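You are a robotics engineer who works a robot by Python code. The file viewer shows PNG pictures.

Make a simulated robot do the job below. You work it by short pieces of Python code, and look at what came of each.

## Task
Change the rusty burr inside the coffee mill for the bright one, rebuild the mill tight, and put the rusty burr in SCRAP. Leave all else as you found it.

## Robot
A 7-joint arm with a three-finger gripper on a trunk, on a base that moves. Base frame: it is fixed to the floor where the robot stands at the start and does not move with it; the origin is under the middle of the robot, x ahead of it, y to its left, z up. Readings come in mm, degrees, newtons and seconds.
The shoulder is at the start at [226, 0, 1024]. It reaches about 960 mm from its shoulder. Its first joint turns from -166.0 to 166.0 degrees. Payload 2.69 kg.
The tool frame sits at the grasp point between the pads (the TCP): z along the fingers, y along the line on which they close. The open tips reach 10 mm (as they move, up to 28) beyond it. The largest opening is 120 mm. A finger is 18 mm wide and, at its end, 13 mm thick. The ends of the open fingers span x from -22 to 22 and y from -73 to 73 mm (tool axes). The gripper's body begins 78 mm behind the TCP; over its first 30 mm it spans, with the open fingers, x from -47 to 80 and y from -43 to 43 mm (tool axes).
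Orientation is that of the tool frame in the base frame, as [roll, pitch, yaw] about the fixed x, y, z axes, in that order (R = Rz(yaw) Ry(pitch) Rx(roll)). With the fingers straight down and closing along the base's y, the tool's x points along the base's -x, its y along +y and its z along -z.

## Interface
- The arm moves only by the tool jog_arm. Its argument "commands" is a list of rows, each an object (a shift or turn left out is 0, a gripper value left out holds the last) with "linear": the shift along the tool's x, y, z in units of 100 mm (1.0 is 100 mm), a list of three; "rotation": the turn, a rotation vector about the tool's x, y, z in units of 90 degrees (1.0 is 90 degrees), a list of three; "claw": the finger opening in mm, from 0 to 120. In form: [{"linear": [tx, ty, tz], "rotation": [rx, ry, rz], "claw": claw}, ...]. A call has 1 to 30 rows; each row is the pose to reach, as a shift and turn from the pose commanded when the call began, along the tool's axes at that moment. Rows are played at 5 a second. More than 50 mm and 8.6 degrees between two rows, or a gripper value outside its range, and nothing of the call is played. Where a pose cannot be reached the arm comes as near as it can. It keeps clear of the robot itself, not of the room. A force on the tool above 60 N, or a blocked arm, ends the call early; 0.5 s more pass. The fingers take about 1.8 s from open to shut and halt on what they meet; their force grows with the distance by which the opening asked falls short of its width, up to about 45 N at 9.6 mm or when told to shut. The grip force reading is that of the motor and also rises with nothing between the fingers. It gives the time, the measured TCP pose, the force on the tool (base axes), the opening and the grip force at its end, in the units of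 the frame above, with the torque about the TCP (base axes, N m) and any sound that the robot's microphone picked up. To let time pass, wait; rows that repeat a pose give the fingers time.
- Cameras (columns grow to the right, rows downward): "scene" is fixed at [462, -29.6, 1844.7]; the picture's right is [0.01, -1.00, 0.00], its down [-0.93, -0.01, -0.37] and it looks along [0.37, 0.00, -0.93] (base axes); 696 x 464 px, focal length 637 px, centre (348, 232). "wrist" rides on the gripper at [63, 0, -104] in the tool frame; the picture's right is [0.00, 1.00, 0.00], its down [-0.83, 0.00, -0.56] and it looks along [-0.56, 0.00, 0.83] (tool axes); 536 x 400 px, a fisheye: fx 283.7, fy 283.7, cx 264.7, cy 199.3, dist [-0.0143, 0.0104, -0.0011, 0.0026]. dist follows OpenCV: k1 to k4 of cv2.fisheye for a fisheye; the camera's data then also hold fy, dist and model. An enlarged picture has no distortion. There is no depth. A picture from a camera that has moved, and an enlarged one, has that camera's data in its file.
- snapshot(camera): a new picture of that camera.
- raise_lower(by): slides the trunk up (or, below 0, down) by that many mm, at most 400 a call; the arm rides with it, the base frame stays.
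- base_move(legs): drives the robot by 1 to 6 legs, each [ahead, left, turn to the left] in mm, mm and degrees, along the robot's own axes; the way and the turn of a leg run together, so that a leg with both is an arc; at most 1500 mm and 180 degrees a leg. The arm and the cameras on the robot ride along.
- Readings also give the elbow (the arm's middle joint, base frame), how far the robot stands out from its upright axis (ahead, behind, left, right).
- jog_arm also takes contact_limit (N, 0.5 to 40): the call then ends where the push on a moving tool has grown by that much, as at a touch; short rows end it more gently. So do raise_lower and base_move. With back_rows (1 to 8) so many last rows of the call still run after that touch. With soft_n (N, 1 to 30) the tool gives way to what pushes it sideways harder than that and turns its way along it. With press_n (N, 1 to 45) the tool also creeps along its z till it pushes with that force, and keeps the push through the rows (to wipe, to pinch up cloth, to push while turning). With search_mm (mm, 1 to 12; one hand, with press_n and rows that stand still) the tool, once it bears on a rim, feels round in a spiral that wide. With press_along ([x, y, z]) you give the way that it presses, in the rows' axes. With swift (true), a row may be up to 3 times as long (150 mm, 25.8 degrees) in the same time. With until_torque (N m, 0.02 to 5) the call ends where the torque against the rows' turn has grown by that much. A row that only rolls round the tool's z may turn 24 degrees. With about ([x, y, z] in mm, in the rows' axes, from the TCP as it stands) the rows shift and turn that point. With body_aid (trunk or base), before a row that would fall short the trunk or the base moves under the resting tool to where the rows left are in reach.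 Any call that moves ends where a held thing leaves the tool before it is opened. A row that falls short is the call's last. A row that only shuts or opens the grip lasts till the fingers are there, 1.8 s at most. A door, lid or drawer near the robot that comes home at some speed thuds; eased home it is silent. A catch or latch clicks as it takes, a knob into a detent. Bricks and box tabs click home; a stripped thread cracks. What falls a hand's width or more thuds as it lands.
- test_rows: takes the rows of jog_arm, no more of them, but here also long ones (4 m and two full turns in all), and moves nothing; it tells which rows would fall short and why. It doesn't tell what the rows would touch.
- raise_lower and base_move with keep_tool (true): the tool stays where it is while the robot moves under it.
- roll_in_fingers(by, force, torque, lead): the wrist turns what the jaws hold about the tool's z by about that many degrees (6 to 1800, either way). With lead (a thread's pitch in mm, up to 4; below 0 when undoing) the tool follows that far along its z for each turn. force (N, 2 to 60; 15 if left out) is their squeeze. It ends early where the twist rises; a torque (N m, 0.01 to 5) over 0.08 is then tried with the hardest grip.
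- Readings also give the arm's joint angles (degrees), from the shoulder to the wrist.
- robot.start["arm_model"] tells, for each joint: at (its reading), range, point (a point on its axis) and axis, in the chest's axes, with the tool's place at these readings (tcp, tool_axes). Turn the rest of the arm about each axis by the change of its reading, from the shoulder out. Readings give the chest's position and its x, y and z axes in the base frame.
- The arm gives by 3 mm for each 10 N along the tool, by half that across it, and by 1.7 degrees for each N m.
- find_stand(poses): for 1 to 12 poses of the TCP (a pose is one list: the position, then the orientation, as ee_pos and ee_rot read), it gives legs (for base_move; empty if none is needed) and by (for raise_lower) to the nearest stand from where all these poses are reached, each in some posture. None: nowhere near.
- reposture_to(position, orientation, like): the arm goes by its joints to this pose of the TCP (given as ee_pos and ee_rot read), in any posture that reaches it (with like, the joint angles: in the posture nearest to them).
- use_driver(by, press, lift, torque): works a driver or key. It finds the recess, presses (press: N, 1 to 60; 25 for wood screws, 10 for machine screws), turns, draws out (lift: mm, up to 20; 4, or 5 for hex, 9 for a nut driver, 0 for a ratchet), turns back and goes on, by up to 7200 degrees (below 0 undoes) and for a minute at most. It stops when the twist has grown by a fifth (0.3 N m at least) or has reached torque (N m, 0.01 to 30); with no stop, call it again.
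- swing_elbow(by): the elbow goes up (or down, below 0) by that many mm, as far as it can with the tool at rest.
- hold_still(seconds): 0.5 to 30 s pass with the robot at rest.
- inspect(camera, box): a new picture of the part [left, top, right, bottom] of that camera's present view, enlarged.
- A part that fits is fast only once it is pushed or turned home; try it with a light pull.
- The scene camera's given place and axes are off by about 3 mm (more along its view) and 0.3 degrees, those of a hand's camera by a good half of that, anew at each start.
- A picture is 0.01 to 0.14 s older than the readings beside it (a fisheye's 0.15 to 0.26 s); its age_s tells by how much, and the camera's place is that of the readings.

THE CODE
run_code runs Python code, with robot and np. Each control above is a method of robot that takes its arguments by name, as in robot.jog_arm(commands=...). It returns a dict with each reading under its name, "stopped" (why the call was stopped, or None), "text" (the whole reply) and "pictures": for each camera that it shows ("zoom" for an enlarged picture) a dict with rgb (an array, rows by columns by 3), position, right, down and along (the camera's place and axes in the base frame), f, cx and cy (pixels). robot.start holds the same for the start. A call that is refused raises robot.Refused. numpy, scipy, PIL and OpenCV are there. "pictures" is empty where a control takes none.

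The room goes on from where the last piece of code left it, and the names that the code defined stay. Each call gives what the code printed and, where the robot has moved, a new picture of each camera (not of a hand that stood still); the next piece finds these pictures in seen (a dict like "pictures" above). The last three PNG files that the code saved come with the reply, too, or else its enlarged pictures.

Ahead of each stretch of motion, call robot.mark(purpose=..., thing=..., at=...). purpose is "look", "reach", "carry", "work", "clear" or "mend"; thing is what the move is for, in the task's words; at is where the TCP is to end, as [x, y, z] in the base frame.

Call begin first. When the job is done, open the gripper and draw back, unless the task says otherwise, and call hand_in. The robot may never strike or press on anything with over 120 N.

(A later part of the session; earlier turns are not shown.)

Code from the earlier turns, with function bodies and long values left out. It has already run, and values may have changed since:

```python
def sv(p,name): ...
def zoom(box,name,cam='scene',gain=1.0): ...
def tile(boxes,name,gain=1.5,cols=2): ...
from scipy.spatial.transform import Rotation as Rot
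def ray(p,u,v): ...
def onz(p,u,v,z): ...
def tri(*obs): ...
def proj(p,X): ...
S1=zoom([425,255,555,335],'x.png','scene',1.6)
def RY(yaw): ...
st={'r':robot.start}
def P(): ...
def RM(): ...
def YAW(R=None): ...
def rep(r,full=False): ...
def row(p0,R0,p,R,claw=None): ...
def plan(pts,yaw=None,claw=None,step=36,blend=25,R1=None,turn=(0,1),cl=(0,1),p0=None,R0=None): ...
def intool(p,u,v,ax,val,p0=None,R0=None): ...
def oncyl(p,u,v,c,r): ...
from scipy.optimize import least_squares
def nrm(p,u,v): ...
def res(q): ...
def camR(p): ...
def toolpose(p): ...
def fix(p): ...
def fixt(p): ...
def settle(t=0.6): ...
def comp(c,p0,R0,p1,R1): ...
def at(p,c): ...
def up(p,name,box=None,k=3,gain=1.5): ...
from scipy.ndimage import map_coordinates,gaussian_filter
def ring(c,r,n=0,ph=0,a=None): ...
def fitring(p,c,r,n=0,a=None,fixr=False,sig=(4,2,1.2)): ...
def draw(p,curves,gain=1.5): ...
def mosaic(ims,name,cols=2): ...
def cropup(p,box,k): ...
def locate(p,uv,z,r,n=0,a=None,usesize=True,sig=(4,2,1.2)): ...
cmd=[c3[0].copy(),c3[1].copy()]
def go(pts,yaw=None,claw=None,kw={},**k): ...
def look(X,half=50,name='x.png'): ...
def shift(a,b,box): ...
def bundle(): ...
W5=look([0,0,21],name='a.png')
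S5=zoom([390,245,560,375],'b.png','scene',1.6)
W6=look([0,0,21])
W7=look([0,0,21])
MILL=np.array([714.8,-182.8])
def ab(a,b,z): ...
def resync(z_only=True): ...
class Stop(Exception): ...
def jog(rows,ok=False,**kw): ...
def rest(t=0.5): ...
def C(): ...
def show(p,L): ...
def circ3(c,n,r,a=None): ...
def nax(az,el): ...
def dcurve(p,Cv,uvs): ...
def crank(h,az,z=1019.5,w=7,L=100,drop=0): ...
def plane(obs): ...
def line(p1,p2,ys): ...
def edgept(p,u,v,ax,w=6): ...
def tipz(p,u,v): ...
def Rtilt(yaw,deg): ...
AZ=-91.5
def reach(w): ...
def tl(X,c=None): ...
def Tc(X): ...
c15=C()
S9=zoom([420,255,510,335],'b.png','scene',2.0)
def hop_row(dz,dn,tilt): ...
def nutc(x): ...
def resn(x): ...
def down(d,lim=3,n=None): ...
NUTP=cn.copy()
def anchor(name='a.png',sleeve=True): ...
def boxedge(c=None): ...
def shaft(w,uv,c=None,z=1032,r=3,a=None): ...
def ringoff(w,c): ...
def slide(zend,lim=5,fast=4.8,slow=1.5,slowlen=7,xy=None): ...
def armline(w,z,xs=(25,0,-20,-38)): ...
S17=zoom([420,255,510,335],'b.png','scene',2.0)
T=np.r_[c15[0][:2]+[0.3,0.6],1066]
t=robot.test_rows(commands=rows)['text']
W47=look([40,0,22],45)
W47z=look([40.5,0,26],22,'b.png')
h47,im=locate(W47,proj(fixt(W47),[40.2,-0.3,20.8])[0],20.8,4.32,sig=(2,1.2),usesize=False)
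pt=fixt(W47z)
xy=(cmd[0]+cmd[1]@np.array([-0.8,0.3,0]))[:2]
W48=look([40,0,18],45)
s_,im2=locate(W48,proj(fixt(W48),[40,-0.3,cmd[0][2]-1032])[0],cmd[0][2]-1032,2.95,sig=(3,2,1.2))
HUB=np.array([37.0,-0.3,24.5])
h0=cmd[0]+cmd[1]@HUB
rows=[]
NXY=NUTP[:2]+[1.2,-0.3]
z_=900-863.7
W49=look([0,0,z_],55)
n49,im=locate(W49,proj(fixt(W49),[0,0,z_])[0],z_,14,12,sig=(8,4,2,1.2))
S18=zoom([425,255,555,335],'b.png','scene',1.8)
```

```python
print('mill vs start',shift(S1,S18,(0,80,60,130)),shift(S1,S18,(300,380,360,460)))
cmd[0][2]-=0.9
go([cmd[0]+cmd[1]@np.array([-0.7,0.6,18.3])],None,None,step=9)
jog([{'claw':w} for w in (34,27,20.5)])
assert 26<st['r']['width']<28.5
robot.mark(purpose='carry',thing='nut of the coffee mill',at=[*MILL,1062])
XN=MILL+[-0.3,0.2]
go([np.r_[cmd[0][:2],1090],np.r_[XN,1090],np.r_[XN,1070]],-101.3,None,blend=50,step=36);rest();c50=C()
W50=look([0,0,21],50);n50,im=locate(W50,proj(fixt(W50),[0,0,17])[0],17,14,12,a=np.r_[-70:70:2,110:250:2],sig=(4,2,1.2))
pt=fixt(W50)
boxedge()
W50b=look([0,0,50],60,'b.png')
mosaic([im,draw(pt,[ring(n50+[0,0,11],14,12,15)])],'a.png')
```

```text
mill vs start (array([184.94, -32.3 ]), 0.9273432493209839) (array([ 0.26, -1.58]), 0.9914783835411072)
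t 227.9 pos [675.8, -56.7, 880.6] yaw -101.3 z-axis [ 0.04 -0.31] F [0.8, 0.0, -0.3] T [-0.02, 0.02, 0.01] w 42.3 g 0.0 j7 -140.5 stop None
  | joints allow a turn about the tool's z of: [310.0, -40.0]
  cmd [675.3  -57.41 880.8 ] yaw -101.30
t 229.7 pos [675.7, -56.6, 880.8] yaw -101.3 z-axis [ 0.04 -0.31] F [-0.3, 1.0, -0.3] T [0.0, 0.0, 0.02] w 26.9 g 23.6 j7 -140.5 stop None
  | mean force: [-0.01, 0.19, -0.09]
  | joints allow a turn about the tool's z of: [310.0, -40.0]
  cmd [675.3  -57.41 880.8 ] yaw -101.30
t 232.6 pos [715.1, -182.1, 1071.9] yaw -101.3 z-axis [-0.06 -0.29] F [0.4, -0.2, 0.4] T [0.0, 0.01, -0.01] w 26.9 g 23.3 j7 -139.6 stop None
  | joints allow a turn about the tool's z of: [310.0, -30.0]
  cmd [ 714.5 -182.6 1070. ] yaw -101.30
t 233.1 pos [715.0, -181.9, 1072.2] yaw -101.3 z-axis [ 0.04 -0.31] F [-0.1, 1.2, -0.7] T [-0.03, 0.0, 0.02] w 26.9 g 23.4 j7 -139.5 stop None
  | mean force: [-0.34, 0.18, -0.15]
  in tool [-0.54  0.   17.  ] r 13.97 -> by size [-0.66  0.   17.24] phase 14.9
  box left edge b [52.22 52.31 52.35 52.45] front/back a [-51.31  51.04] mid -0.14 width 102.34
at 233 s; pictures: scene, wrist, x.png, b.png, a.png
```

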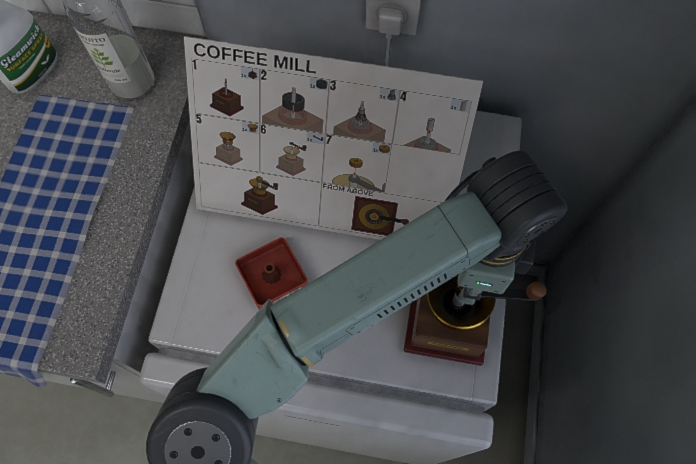

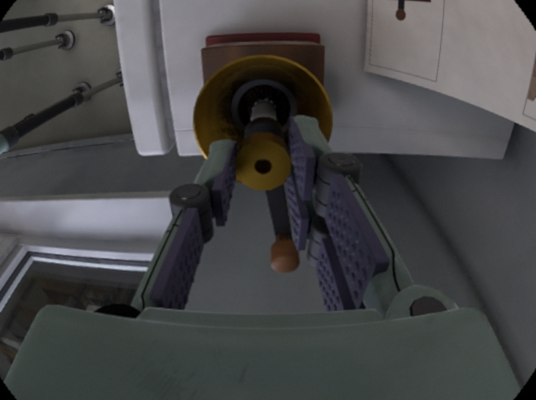

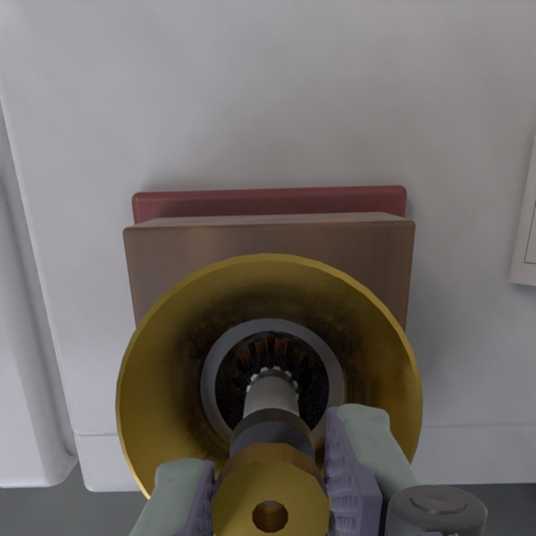

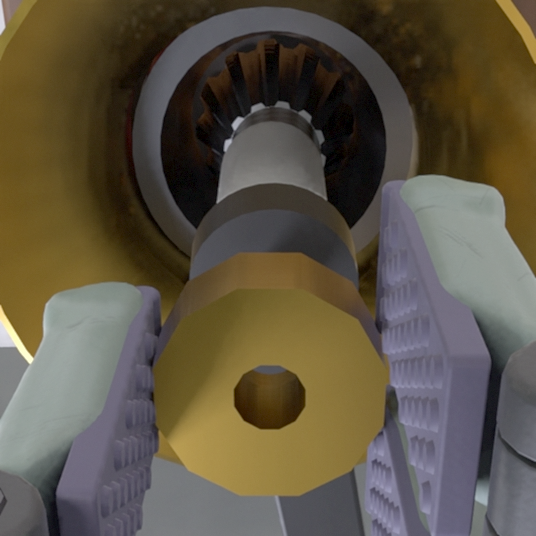

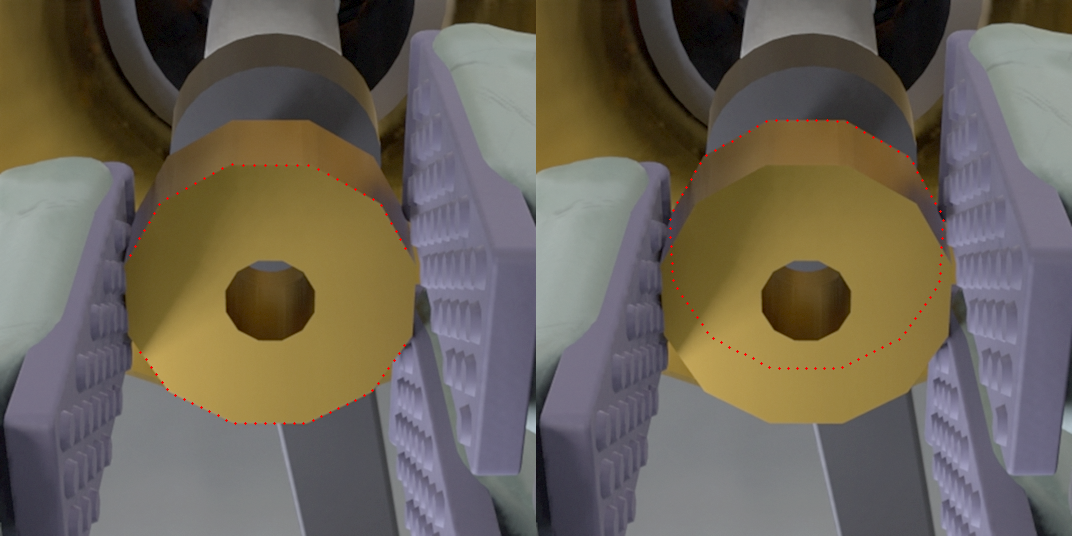

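```python
e=onz(*edgept(pt,275,67,1,5),49.2);print('hub near edge',e,'-> shaft x',e[0]-11.35)
ringoff(W50b,c50)
cmd[0][2]+=1.0
sx=np.clip((0.9+e[0]-11.35)/2,0.3,1.4);print(sx)
xy=(cmd[0]+cmd[1]@np.array([sx+0.6,0.3,0]))[:2]
slide(1053,lim=3.0,fast=2.5,slow=1.0,slowlen=12,xy=xy);rest();c51=C()
W51=look([0,0,21],50);n51,im=locate(W51,proj(fixt(W51),n50)[0],17,14,12,a=np.r_[-70:70:2,110:250:2],sig=(4,2,1.2))
boxedge()
mosaic([im],'a.png')
```

```text
hub near edge [11.21  0.44 49.2 ] -> shaft x -0.14076587527154594
  ring a 0.02 b 1.69 r 20.59
0.3796170623642272
t 236.0 pos [715.1, -181.0, 1059.0] yaw -101.3 z-axis [ 0.04 -0.31] F [-0.3, -0.8, -1.5] T [-0.01, -0.01, -0.02] w 26.9 g 23.6 j7 -139.9 stop stopped in row 12: the force on the tool changed by as much as was asked; the commanded pose now lies on the row's line, as far along as the tool got
  | joints allow a turn about the tool's z of: [310.0, -30.0]
  | stopped in row 12: the force on the tool changed by as much as was asked; the commanded pose now lies on the row's line, as far along as the tool got
  (cmd not updated)
  resync [ 714.82 -181.4  1059.16] -> [ 714.99 -181.7  1059.16]
t 236.5 pos [715.0, -180.9, 1059.5] yaw -101.4 z-axis [ 0.02 -0.41] F [-0.2, -2.6, -1.8] T [-0.06, 0.01, 0.01] w 26.9 g 23.5 j7 -139.9 stop None
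  | mean force: [-0.35, -1.52, -1.25]
  in tool [-0.53  0.   17.  ] r 13.98 -> by size [-0.65  0.   17.22] phase 14.9
  box left edge b [52.28 52.37 52.42 52.51] front/back a [-51.66  51.15] mid -0.26 width 102.82
at 236 s; pictures: scene, wrist, x.png, a.png
```

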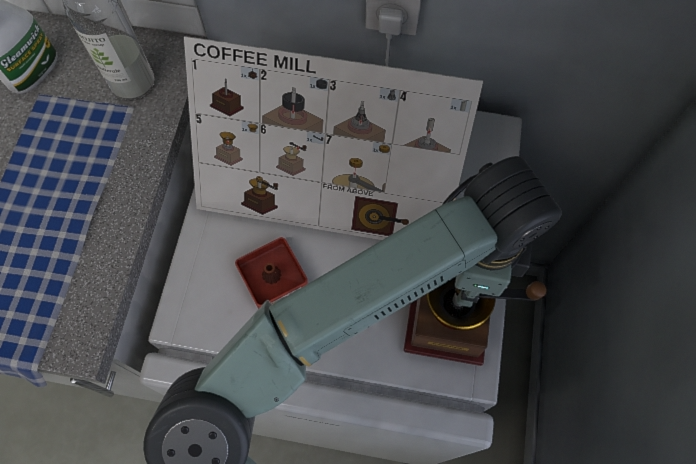

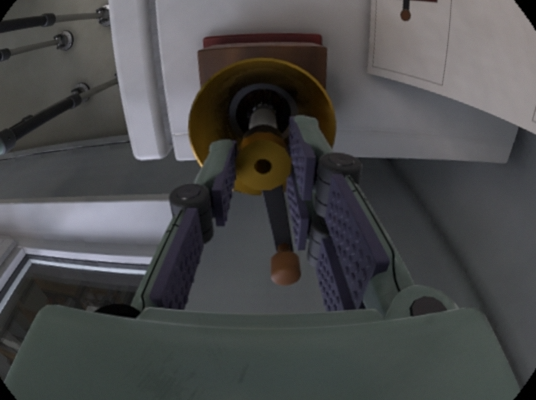

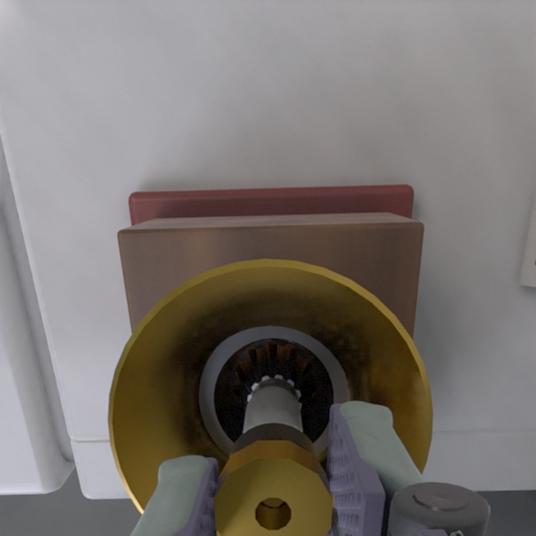

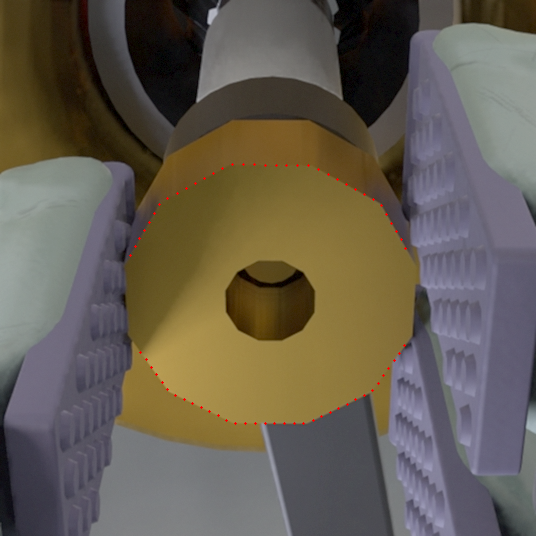

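```python
robot.mark(purpose='work',thing='nut of the coffee mill',at=[*MILL,1052])
angs=[5,15,30]+list(range(50,281,20))+[282,288]
try:
    r=jog([{'linear':[-0.002,0,0],'rotation':[0,0,a/90]} for a in angs],ok=True,about=[-0.6,0,0],press_n=4,until_torque=0.25)
except robot.Refused as e:
    print('refused',e);angs=list(np.arange(1,31)*8.5)
    r=jog([{'linear':[-0.002,0,0],'rotation':[0,0,a/90]} for a in angs],ok=True,about=[-0.6,0,0],press_n=4,until_torque=0.25)
rest()
W52=look([0,0,21],50);n52,im=locate(W52,proj(fixt(W52),n50)[0],17,14,12,a=np.r_[-70:70:2,110:250:2],sig=(4,2,1.2))
print(toolpose(W52)[0])
mosaic([draw(W51,[]),im],'a.png')
```

```text
t 240.3 pos [713.8, -181.8, 1054.6] yaw -29.6 z-axis [ 0.25 -0.37] F [3.7, -4.1, 3.3] T [-0.04, -0.04, 0.0] w 26.9 g 23.4 j7 142.2 stop None
  | joints allow a turn about the tool's z of: [30.0, -320.0]
  (cmd not updated)
t 240.9 pos [713.8, -181.7, 1054.6] yaw -29.7 z-axis [ 0.34 -0.42] F [3.3, -4.1, 2.3] T [-0.01, -0.08, 0.02] w 26.9 g 23.1 j7 142.5 stop None
  | mean force: [3.96, -4.07, 2.85]
  in tool [-0.55 -0.02 17.  ] r 13.96 -> by size [-0.74 -0.02 17.37] phase 14.9
[ 714.3  -183.6  1054.81]
at 241 s; pictures: scene, wrist, x.png, a.png
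```

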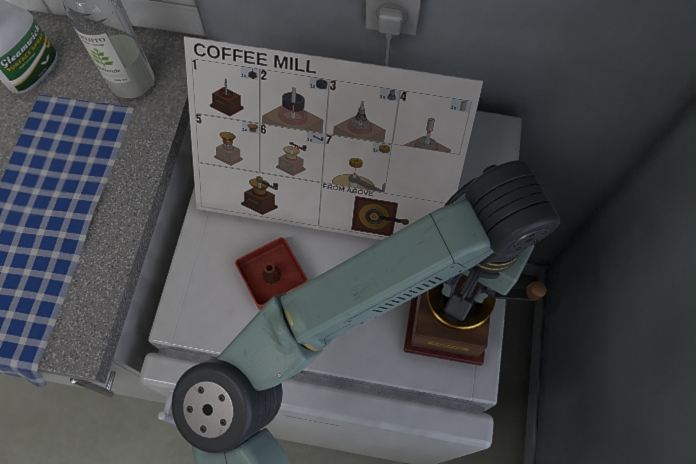

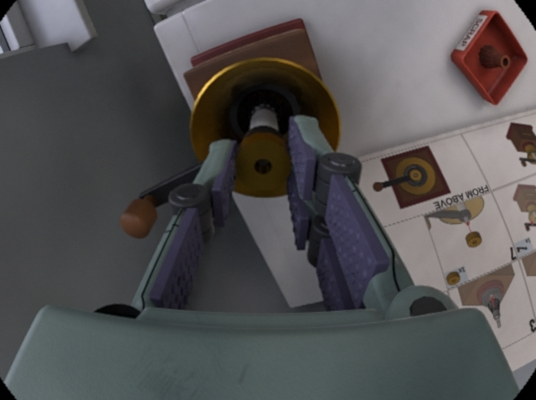

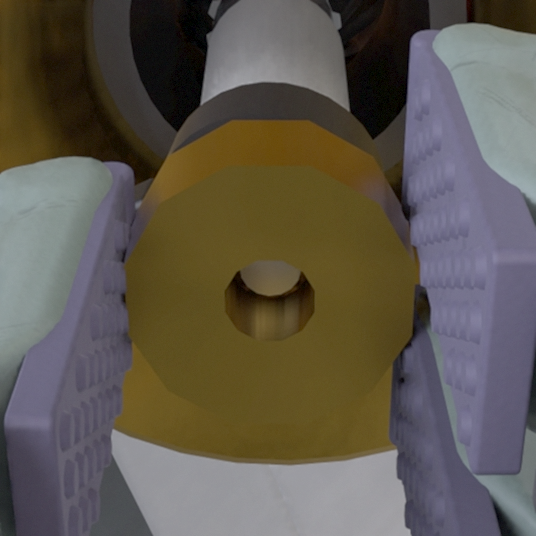

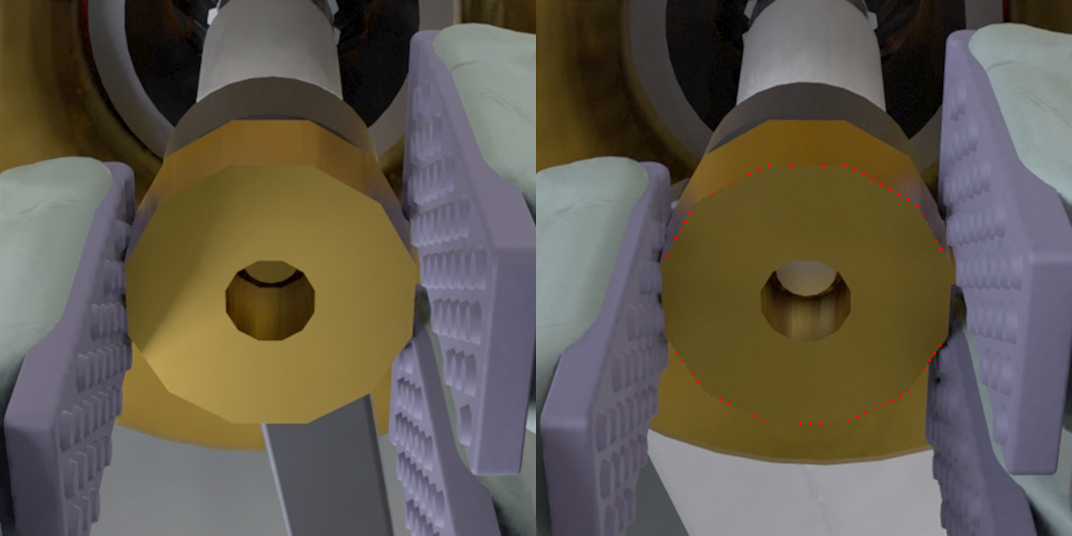

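```python
def depth(w,n,v):
    pt=fixt(w);o,d=ray(*edgept(pt,int(proj(pt,n)[0][0]),v,1,4));z=(o+d*(n[0]-3.0-o[0])/d[0])[2];print('  shaft top below nut top %.2f'%(z-n[2]));return z-n[2]
depth(W51,np.array([-0.6,0,17.2]),282);depth(W52,np.array([-0.6,0,17.2]),295);depth(W6,np.array([-0.13,0.05,19.8]),292);depth(W7,np.array([0.14,0,21.07]),272)
resync(False);cmd[1]=cmd[1]@Rot.from_euler('z',288,degrees=True).as_matrix()
r=jog([row(cmd[0],cmd[1],cmd[0]+[0.6,-0.6,dz],cmd[1]) for dz in (1,2,2.6,2.6,2.6)])
```

```text
shaft top below nut top 9.71
  shaft top below nut top 6.91
  shaft top below nut top 2.92
  shaft top below nut top 5.60
  resync [ 714.05 -182.65 1054.71] -> [ 714.05 -182.65 1054.71]
t 241.9 pos [713.9, -181.8, 1054.6] yaw -29.7 z-axis [ 0.11 -0.41] F [-1.6, -3.9, -2.2] T [-0.08, -0.03, -0.03] w 26.9 g 23.2 j7 143.8 stop None
  | mean force: [0.1, -3.45, -2.62]
  | joints allow a turn about the tool's z of: [30.0, -320.0]
  cmd [ 714.65 -183.25 1057.31] yaw -29.30
at 242 s; pictures: scene, wrist
```

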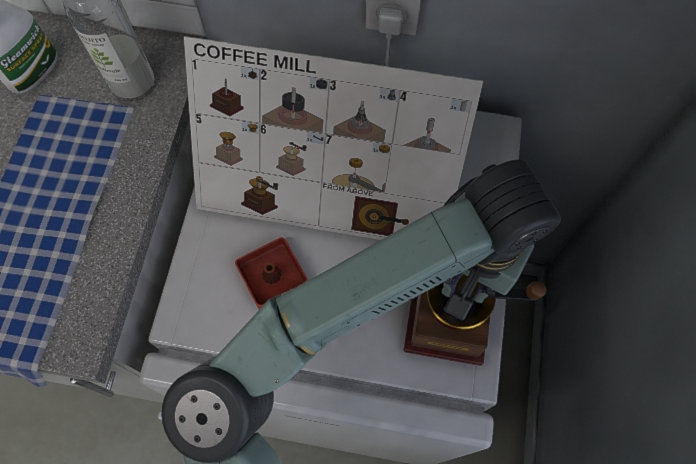

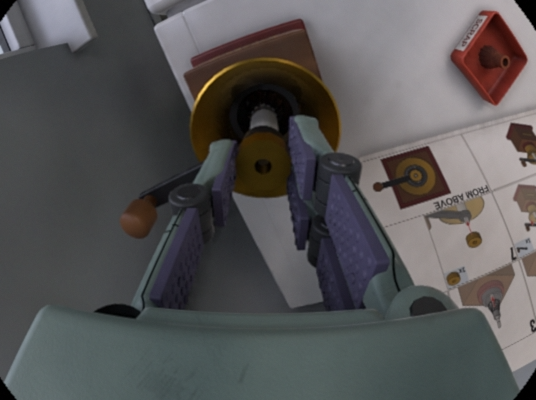

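```python
jog([row(cmd[0],cmd[1],cmd[0]+[0.1,-0.5,-0.8],cmd[1],37)])
v=cmd[1].T@np.array([0.5,-0.3,0])/100
angs=[8,28]+list(range(52,261,23))+[270]
jog([{'linear':v.tolist(),'rotation':[0,0,-a/90]} for a in angs]);rest()
W53=look([0,0,21],50);n53,im=locate(W53,proj(fixt(W53),[0,0,17.3])[0],17.3,14,12,sig=(6,3,1.2))
mosaic([im],'a.png')
```

```text
t 242.7 pos [714.1, -181.4, 1054.6] yaw -29.2 z-axis [ 0.16 -0.32] F [-0.4, -0.5, -0.9] T [0.0, 0.0, 0.01] w 37.3 g 0.2 j7 143.8 stop None
  | joints allow a turn about the tool's z of: [30.0, -320.0]
  cmd [ 714.75 -183.75 1056.51] yaw -29.30
t 245.7 pos [715.6, -183.5, 1056.0] yaw -119.3 z-axis [ 0.22 -0.01] F [-0.6, 0.1, 0.4] T [-0.03, 0.01, -0.02] w 37.3 g 0.1 j7 -122.5 stop None
  | joints allow a turn about the tool's z of: [300.0, -50.0]
  cmd [ 715.25 -184.05 1056.51] yaw -119.30
t 246.2 pos [715.7, -183.6, 1055.9] yaw -119.6 z-axis [0.14 0.04] F [-0.8, 0.8, 0.1] T [-0.02, 0.03, 0.02] w 37.3 g 0.2 j7 -122.2 stop None
  | mean force: [-0.06, -0.04, -0.07]
  in tool [-0.38 -0.79 17.3 ] r 13.99 -> by size [-0.42 -0.79 17.38] phase 14.9
at 246 s; pictures: scene, wrist, x.png, a.png
```

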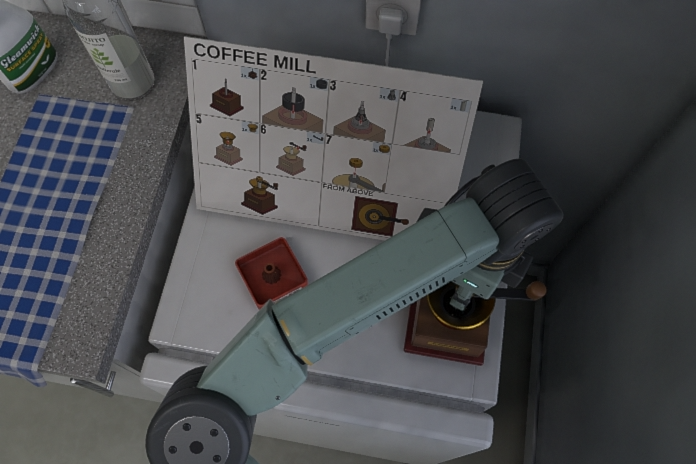

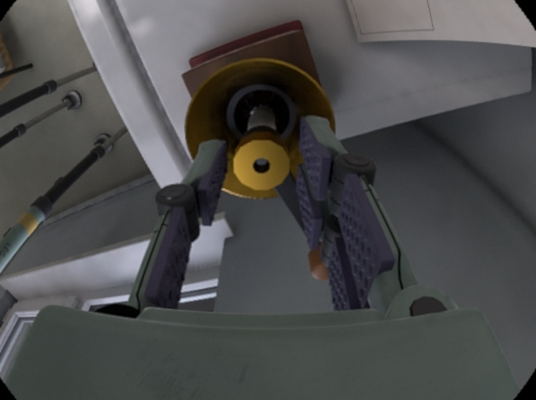

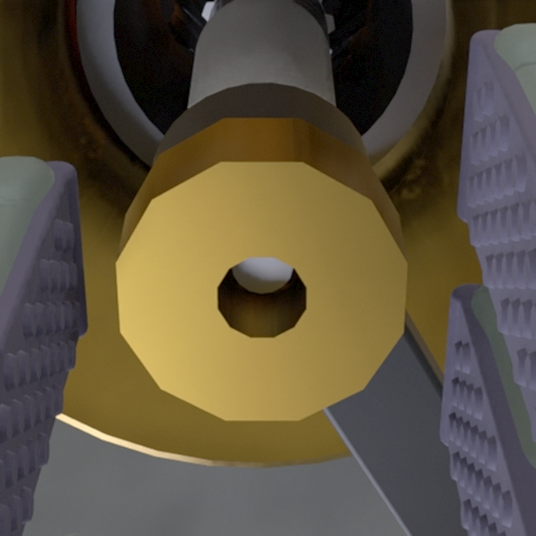

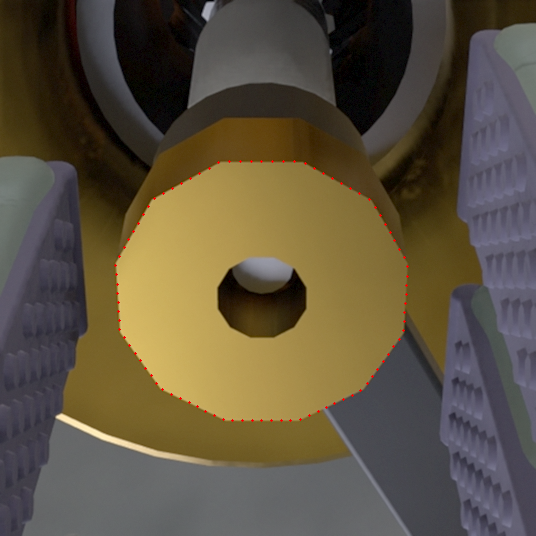

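```python
jog([{'linear':[-0.003,-0.006,-0.008],'claw':33}])
r=rep(robot.roll_in_fingers(by=720,force=15,lead=1.3))
W54=look([0,0,21],50);n54,im=locate(W54,proj(fixt(W54),[0,0,18])[0],18,14,12,a=np.r_[-70:70:2,110:250:2],sig=(6,3,1.2))
S19=zoom([425,255,555,335],'b.png','scene',1.8)
mosaic([im],'a.png')
```

```text
t 246.9 pos [714.0, -182.8, 1057.6] yaw -119.6 z-axis [0.19 0.12] F [-0.6, -0.3, 0.6] T [0.0, 0.0, 0.01] w 33.0 g 0.1 j7 -122.3 stop None
  | joints allow a turn about the tool's z of: [300.0, -50.0]
  cmd [ 714.58 -184.02 1057.31] yaw -119.30
t 273.2 pos [714.5, -182.6, 1053.4] yaw 60.5 z-axis [ 0.15 -0.55] F [0.7, 0.4, -0.4] T [-0.01, -0.05, 0.02] w 40.9 g 0.0 j7 54.5 stop None
  | mean force: [0.32, -0.22, 0.37]
  | fingers rolled: 720.0
  | strokes: 5
  in tool [-0.3  -0.02 18.  ] r 13.99 -> by size [-0.33 -0.02 18.05] phase 15.4
at 273 s; pictures: scene, wrist, x.png, b.png, a.png
```

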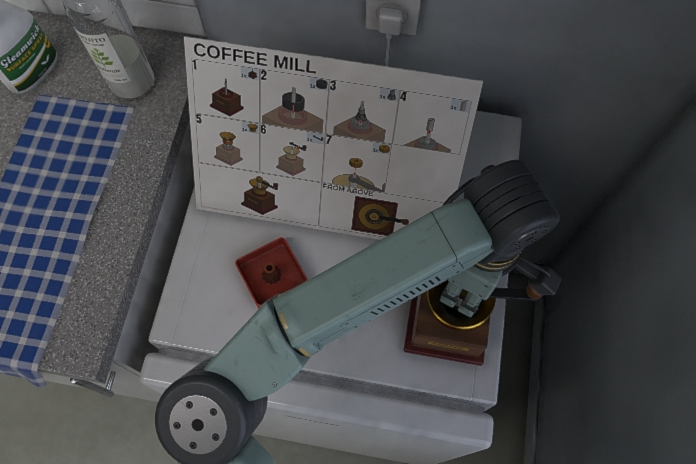

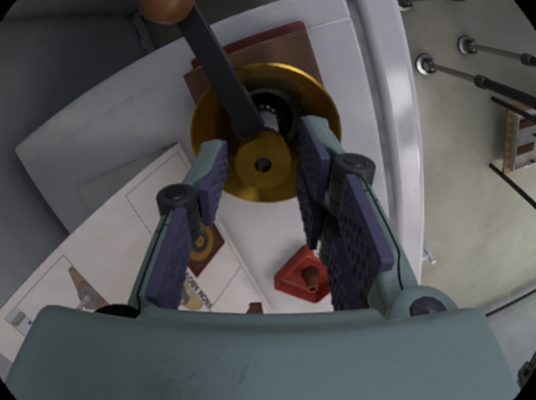

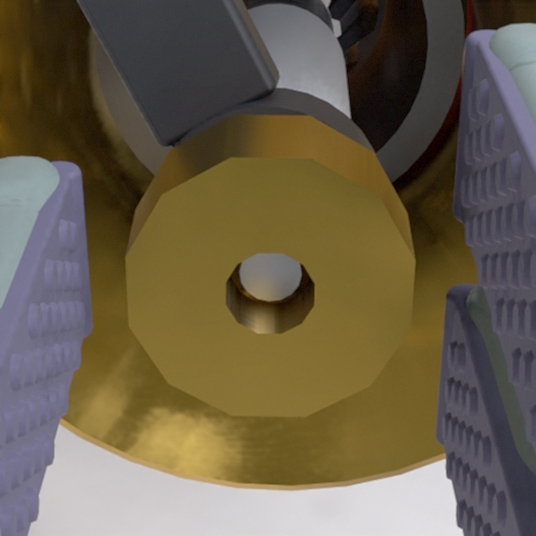

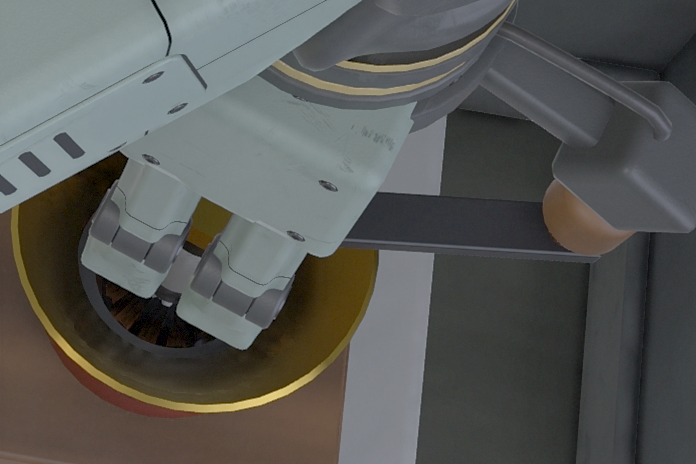

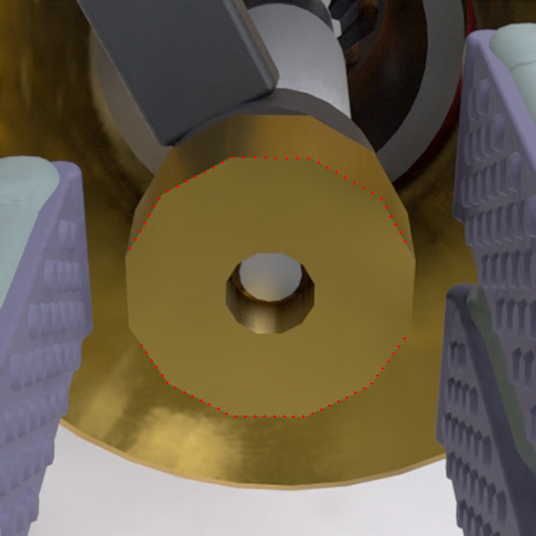

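```python
depth(W54,n54,301)
r=rep(robot.roll_in_fingers(by=720,force=15,lead=1.25,torque=0.3))
W55=look([0,0,21],50);n55,im=locate(W55,proj(fixt(W55),[0,0,18])[0],18,14,12,a=np.r_[-70:70:2,110:250:2],sig=(6,3,1.2))
S20=zoom([390,245,560,375],'b.png','scene',1.6);print('mill',shift(S5,S20,(90,330,200,400)),shift(S5,S20,(290,360,400,440)))
mosaic([im],'a.png')
```

```text
shaft top below nut top 4.38
t 296.9 pos [715.2, -182.7, 1051.9] yaw 19.4 z-axis [-0.63 -0.33] F [-0.4, -0.5, 0.0] T [0.02, 0.03, 0.02] w 40.9 g 0.0 j7 94.7 stop the twist at the wrist rose to the torque asked for
  | mean force: [-0.21, 0.29, -0.18]
  | fingers rolled: 424.0
  | strokes: 5
  | stopped: the twist at the wrist rose to the torque asked for
  in tool [-0.38 -0.07 18.  ] r 14.04 -> by size [-0.18 -0.07 17.61] phase 14.6
mill (array([-0.07, -0.02]), 0.9977831840515137) (array([-0.06,  0.04]), 0.9984682202339172)
at 297 s; pictures: scene, wrist, x.png, b.png, a.png
```

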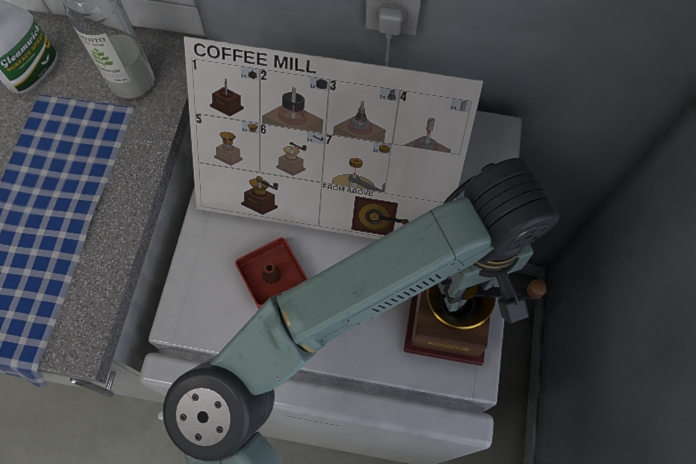

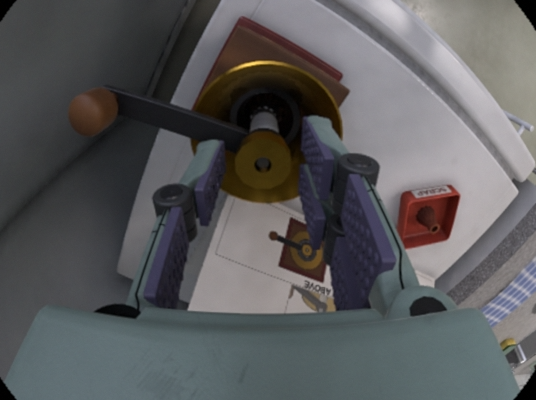

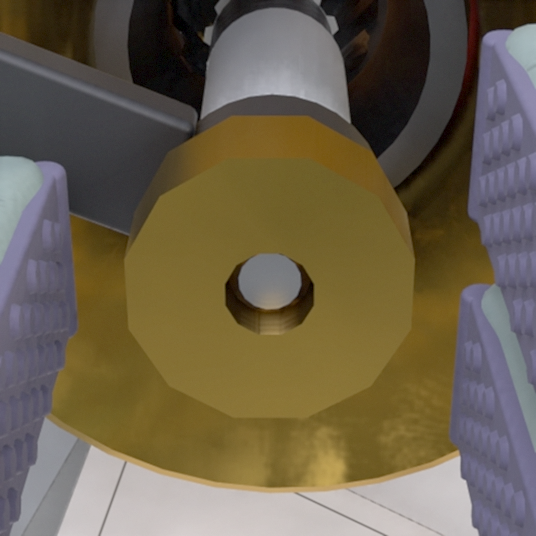

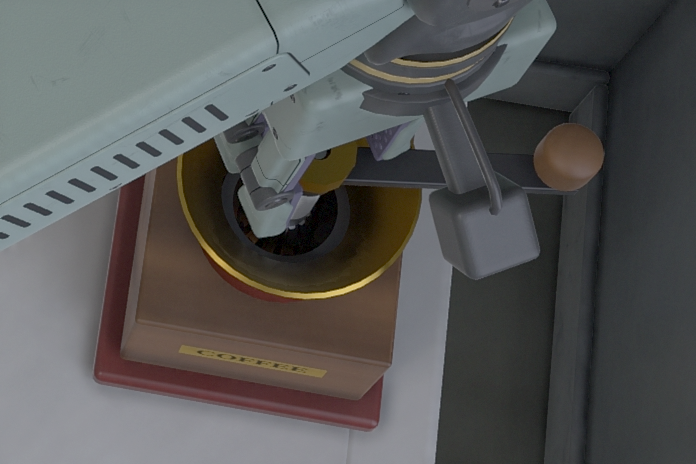

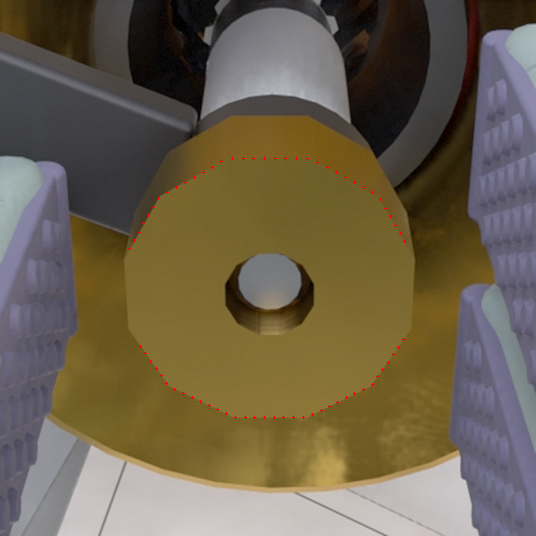

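```python
depth(W55,n55,309);depth(W5,np.array([-0.13,0.05,19.8]),292)
resync(False);cmd[1]=RM()
robot.mark(purpose='clear',thing='coffee mill',at=[480,-250,1110])
go([cmd[0]+[0,0,62],[480,-250,1110]],0,80,blend=28,step=38,turn=(0.25,1),cl=(0.25,0.9));rest()
E1=zoom([425,255,555,335],'x.png','scene',1.6)
E2=zoom([225,225,390,335],'y.png','scene',1.4)
for nm,p in (('start',S1),('end',E1)):
    p=fix(p);c_,r_,_=fitring(p,np.r_[MILL+([0,0] if nm=='start' else [-0.7,1]),998],46.4,a=np.r_[-60:250:2],sig=(2,1.2));print(nm,'hopper',c_[:2]-MILL,r_)
print('nut',shift(S1,E1,(200,165,250,210)),'rim',shift(S1,E1,(120,380,300,420)))
mosaic([draw(S1,[],1.8),draw(E1,[],1.8),draw(E2,[],1.4)],'a.png')
```

```text
shaft top below nut top 2.80
  shaft top below nut top 2.88
  resync [ 715.15 -183.86 1051.62] -> [ 715.15 -183.86 1051.62]
t 299.6 pos [480.2, -248.9, 1110.5] yaw -0.0 z-axis [ 0.4 -0.2] F [-1.5, 0.0, 0.1] T [-0.01, -0.03, 0.0] w 80.2 g 0.0 j7 78.1 stop None
  | joints allow a turn about the tool's z of: [100.0, -250.0]
  cmd [ 480. -250. 1110.] yaw -0.00
t 300.1 pos [480.4, -249.0, 1110.4] yaw 0.1 z-axis [ 0.3 -0.2] F [-0.2, -0.6, 0.0] T [0.03, -0.01, 0.04] w 80.2 g 0.0 j7 78.1 stop None
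  | mean force: [0.28, -0.28, 0.18]
start hopper [-0.24  0.32] 47.12998344508566
end hopper [0.09 1.37] 45.98987735803194
nut (array([-0.17,  0.08]), 0.9494299292564392) rim (array([-6.28,  2.28]), 0.9854307174682617)
at 300 s; pictures: scene, wrist, x.png, y.png, a.png
```

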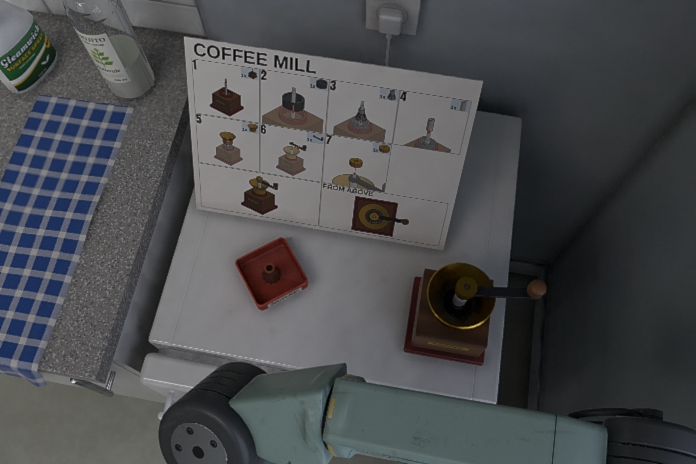

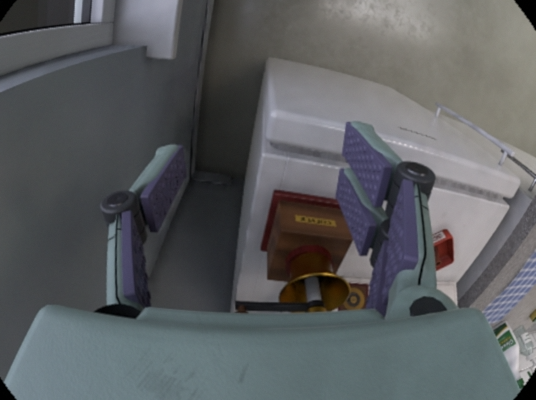

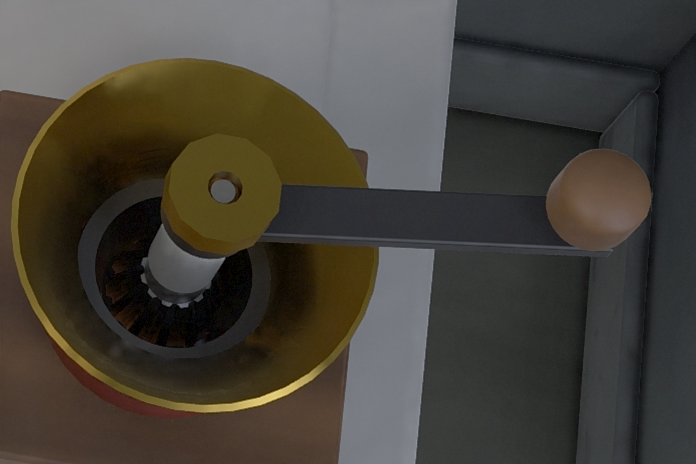

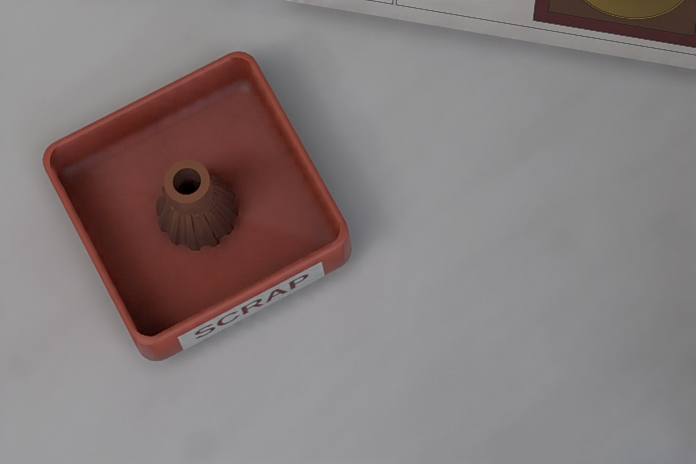

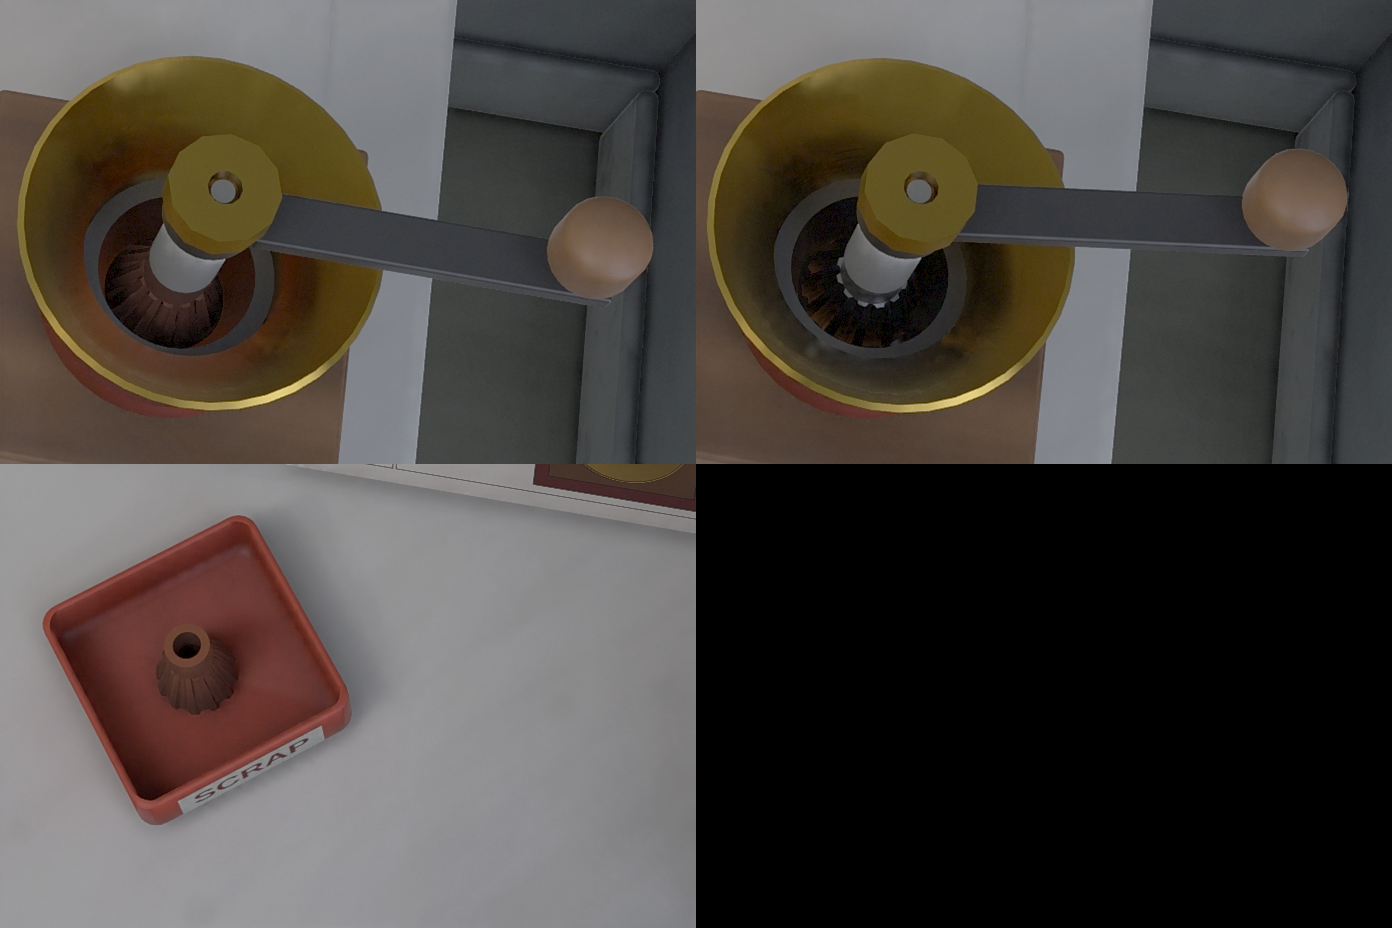

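```python
def rimpts(p,r0,angs,z=998,w=2.6):
    p=fix(p);g=gaussian_filter((p['rgb']/255.)**.5,(0.8,0.8,0));y=g[...,0]-g[...,2];o=[]
    for a in angs:
        rr=np.arange(r0-w,r0+w,0.05);X=np.r_[MILL,z]+np.outer(rr,nax(a,0));U=proj(p,X);s=map_coordinates(y,[U[:,1],U[:,0]],order=1);o.append(rr[np.argmin(np.gradient(s))])
    A=np.c_[np.cos(np.radians(angs)),np.sin(np.radians(angs)),np.ones(len(angs))];f=least_squares(lambda x:A@x-o,[0,0,r0],loss='soft_l1',f_scale=0.15);return f.x,np.median(abs(f.fun))
an=np.r_[-60:250:4]
for nm,p in (('start',S1),('nut in',S9),('replaced',S17),('end',E1)): print(nm,rimpts(p,47.2,an))
E3=look(tl(np.r_[MILL,975]),42,'a.png')
E4=zoom([190,10,400,150],'b.png','wrist',1.2)
```

```text
start (array([-0.5 ,  0.47, 47.26]), np.float64(0.0960286787221385))
nut in (array([-0.64,  1.3 , 47.19]), np.float64(0.10938582658155482))
replaced (array([-1.09,  1.93, 47.17]), np.float64(0.13785443311013879))
end (array([-1.09,  2.09, 47.22]), np.float64(0.08950665811514469))
at 300 s; pictures: a.png, b.png
```

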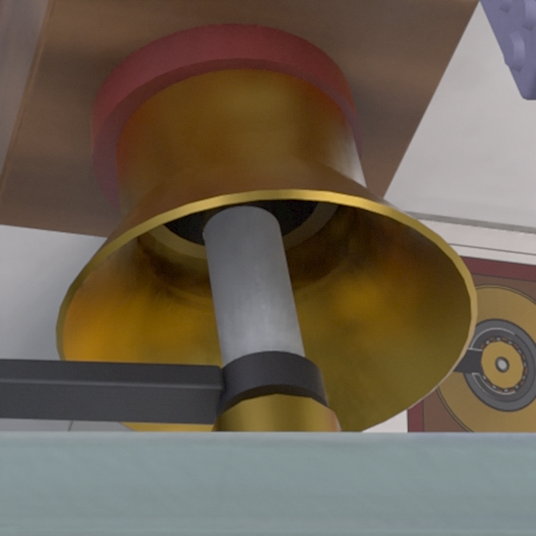

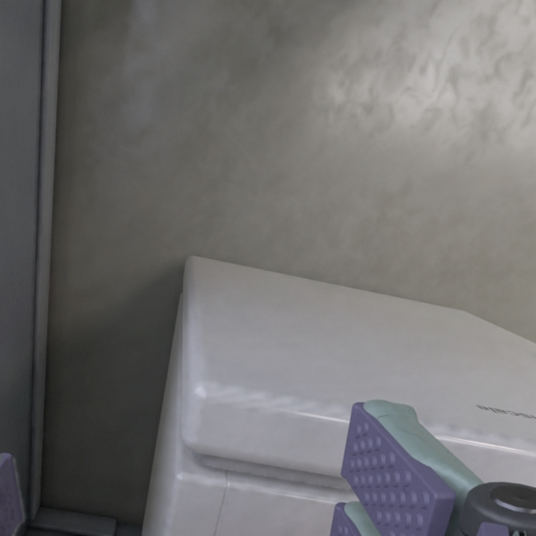

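```python
cmd[1]=Rot.from_euler('y',-0.25,degrees=True).as_matrix()@cmd[1]
robot.mark(purpose='mend',thing='hopper of the coffee mill',at=[*MILL,1005])
go([np.r_[MILL,1100],np.r_[MILL,1046]],31,110,blend=40,step=38,turn=(0,0.75),cl=(0,0.7));rest()
z_=1046-1034.5
W56=look([0,0,z_],55);n56,im=locate(W56,proj(fixt(W56),[0,0,z_])[0],z_,14,12,sig=(10,5,2.5,1.2))
mosaic([im],'a.png')
```

```text
t 302.6 pos [714.0, -181.9, 1044.7] yaw 31.1 z-axis [-0.1  -0.41] F [0.3, 0.0, -0.1] T [-0.02, -0.02, -0.04] w 108.9 g 0.1 j7 84.1 stop None
  | joints allow a turn about the tool's z of: [90.0, -260.0]
  cmd [ 714.8 -182.8 1046. ] yaw 31.00
t 303.1 pos [713.8, -182.0, 1045.0] yaw 31.1 z-axis [-0.1  -0.41] F [0.4, 0.9, 0.0] T [0.01, 0.02, 0.02] w 108.9 g 0.2 j7 84.1 stop None
  | mean force: [0.12, -0.44, -0.07]
  in tool [ 0.91 -2.56 11.5 ] r 16.14 -> by size [ 9.04 -2.2  -3.97] phase 27.0
at 303 s; pictures: scene, wrist, x.png, a.png
```

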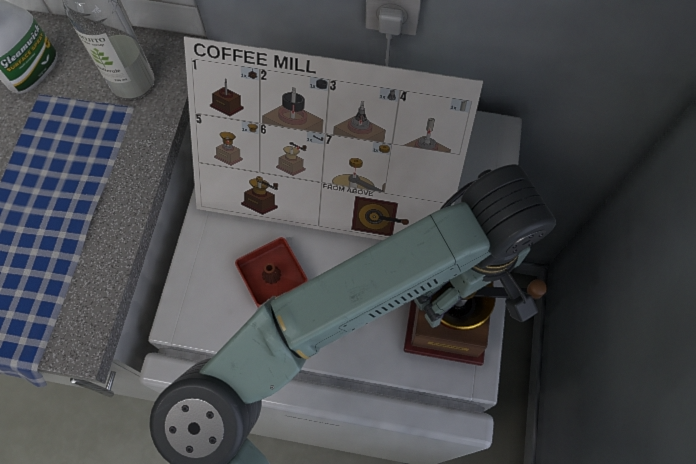

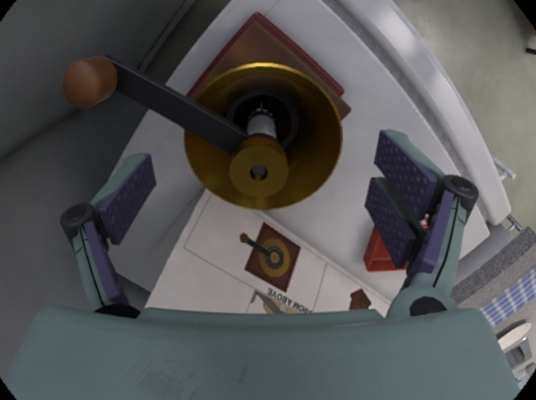

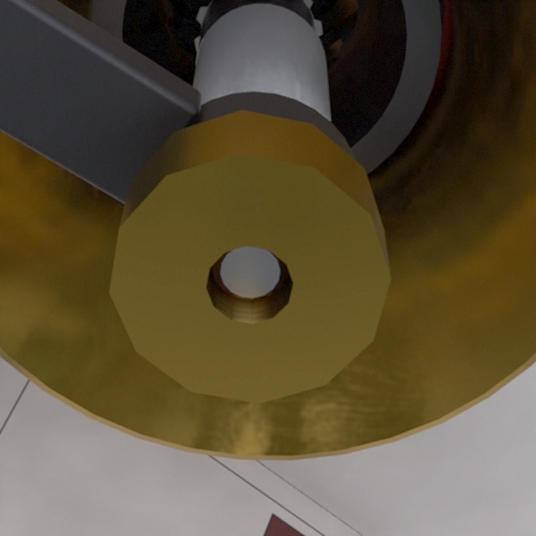

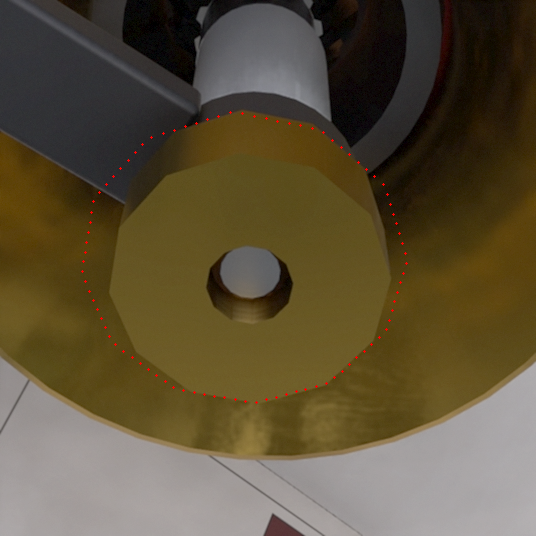

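```python
n56,im=locate(W56,(250,285),11,14,12,sig=(2.5,1.2))
assert abs(n56[2]-11)<2.5 and np.abs(n56[:2]).max()<3
go([cmd[0]+cmd[1]@np.array([n56[0]-0.2,n56[1]+0.2,n56[2]+29.5])],None,None,step=10,kw={'contact_limit':4})
jog([{'claw':w} for w in (101,96,89.5)]);rest()
E5=zoom([425,255,555,335],'b.png','scene',1.6)
for b in [(200,385,300,420),(310,300,385,370)]: print('vs start',shift(S1,E5,b),'vs before',shift(E1,E5,b))
W57=look([0,0,0],125,'a.png')
```

```text
in tool [-0.85 -2.02 11.  ] r 14.09 -> by size [-0.45 -2.   10.26] phase 26.3
t 305.4 pos [716.5, -181.5, 1004.9] yaw 31.1 z-axis [-0.15 -0.33] F [0.0, -0.4, 0.5] T [0.01, 0.01, -0.01] w 108.9 g 0.0 j7 83.0 stop None
  | joints allow a turn about the tool's z of: [90.0, -260.0]
  cmd [ 716.29 -184.01 1006.24] yaw 31.00
t 306.6 pos [716.0, -183.4, 1005.7] yaw 31.1 z-axis [-0.15 -0.33] F [-0.3, 0.8, 0.2] T [0.05, 0.05, 0.01] w 93.1 g 14.2 j7 83.1 stop None
  | mean force: [0.04, 0.44, 0.35]
  | joints allow a turn about the tool's z of: [90.0, -260.0]
  cmd [ 716.29 -184.01 1006.24] yaw 31.00
t 307.1 pos [716.0, -183.4, 1005.7] yaw 31.1 z-axis [-0.15 -0.33] F [-0.5, 0.3, -0.1] T [0.02, 0.03, 0.01] w 93.1 g 13.9 j7 83.1 stop None
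  | mean force: [-0.3, 0.55, 0.98]
vs start (array([ 0.66, -1.81]), 0.9806830883026123) vs before (array([ 6.74, -4.01]), 0.9904711246490479)
vs start (array([ 0.15, -1.1 ]), 0.9959244132041931) vs before (array([0.74, 1.51]), 0.9548099637031555)
at 307 s; pictures: scene, wrist, b.png, a.png
```

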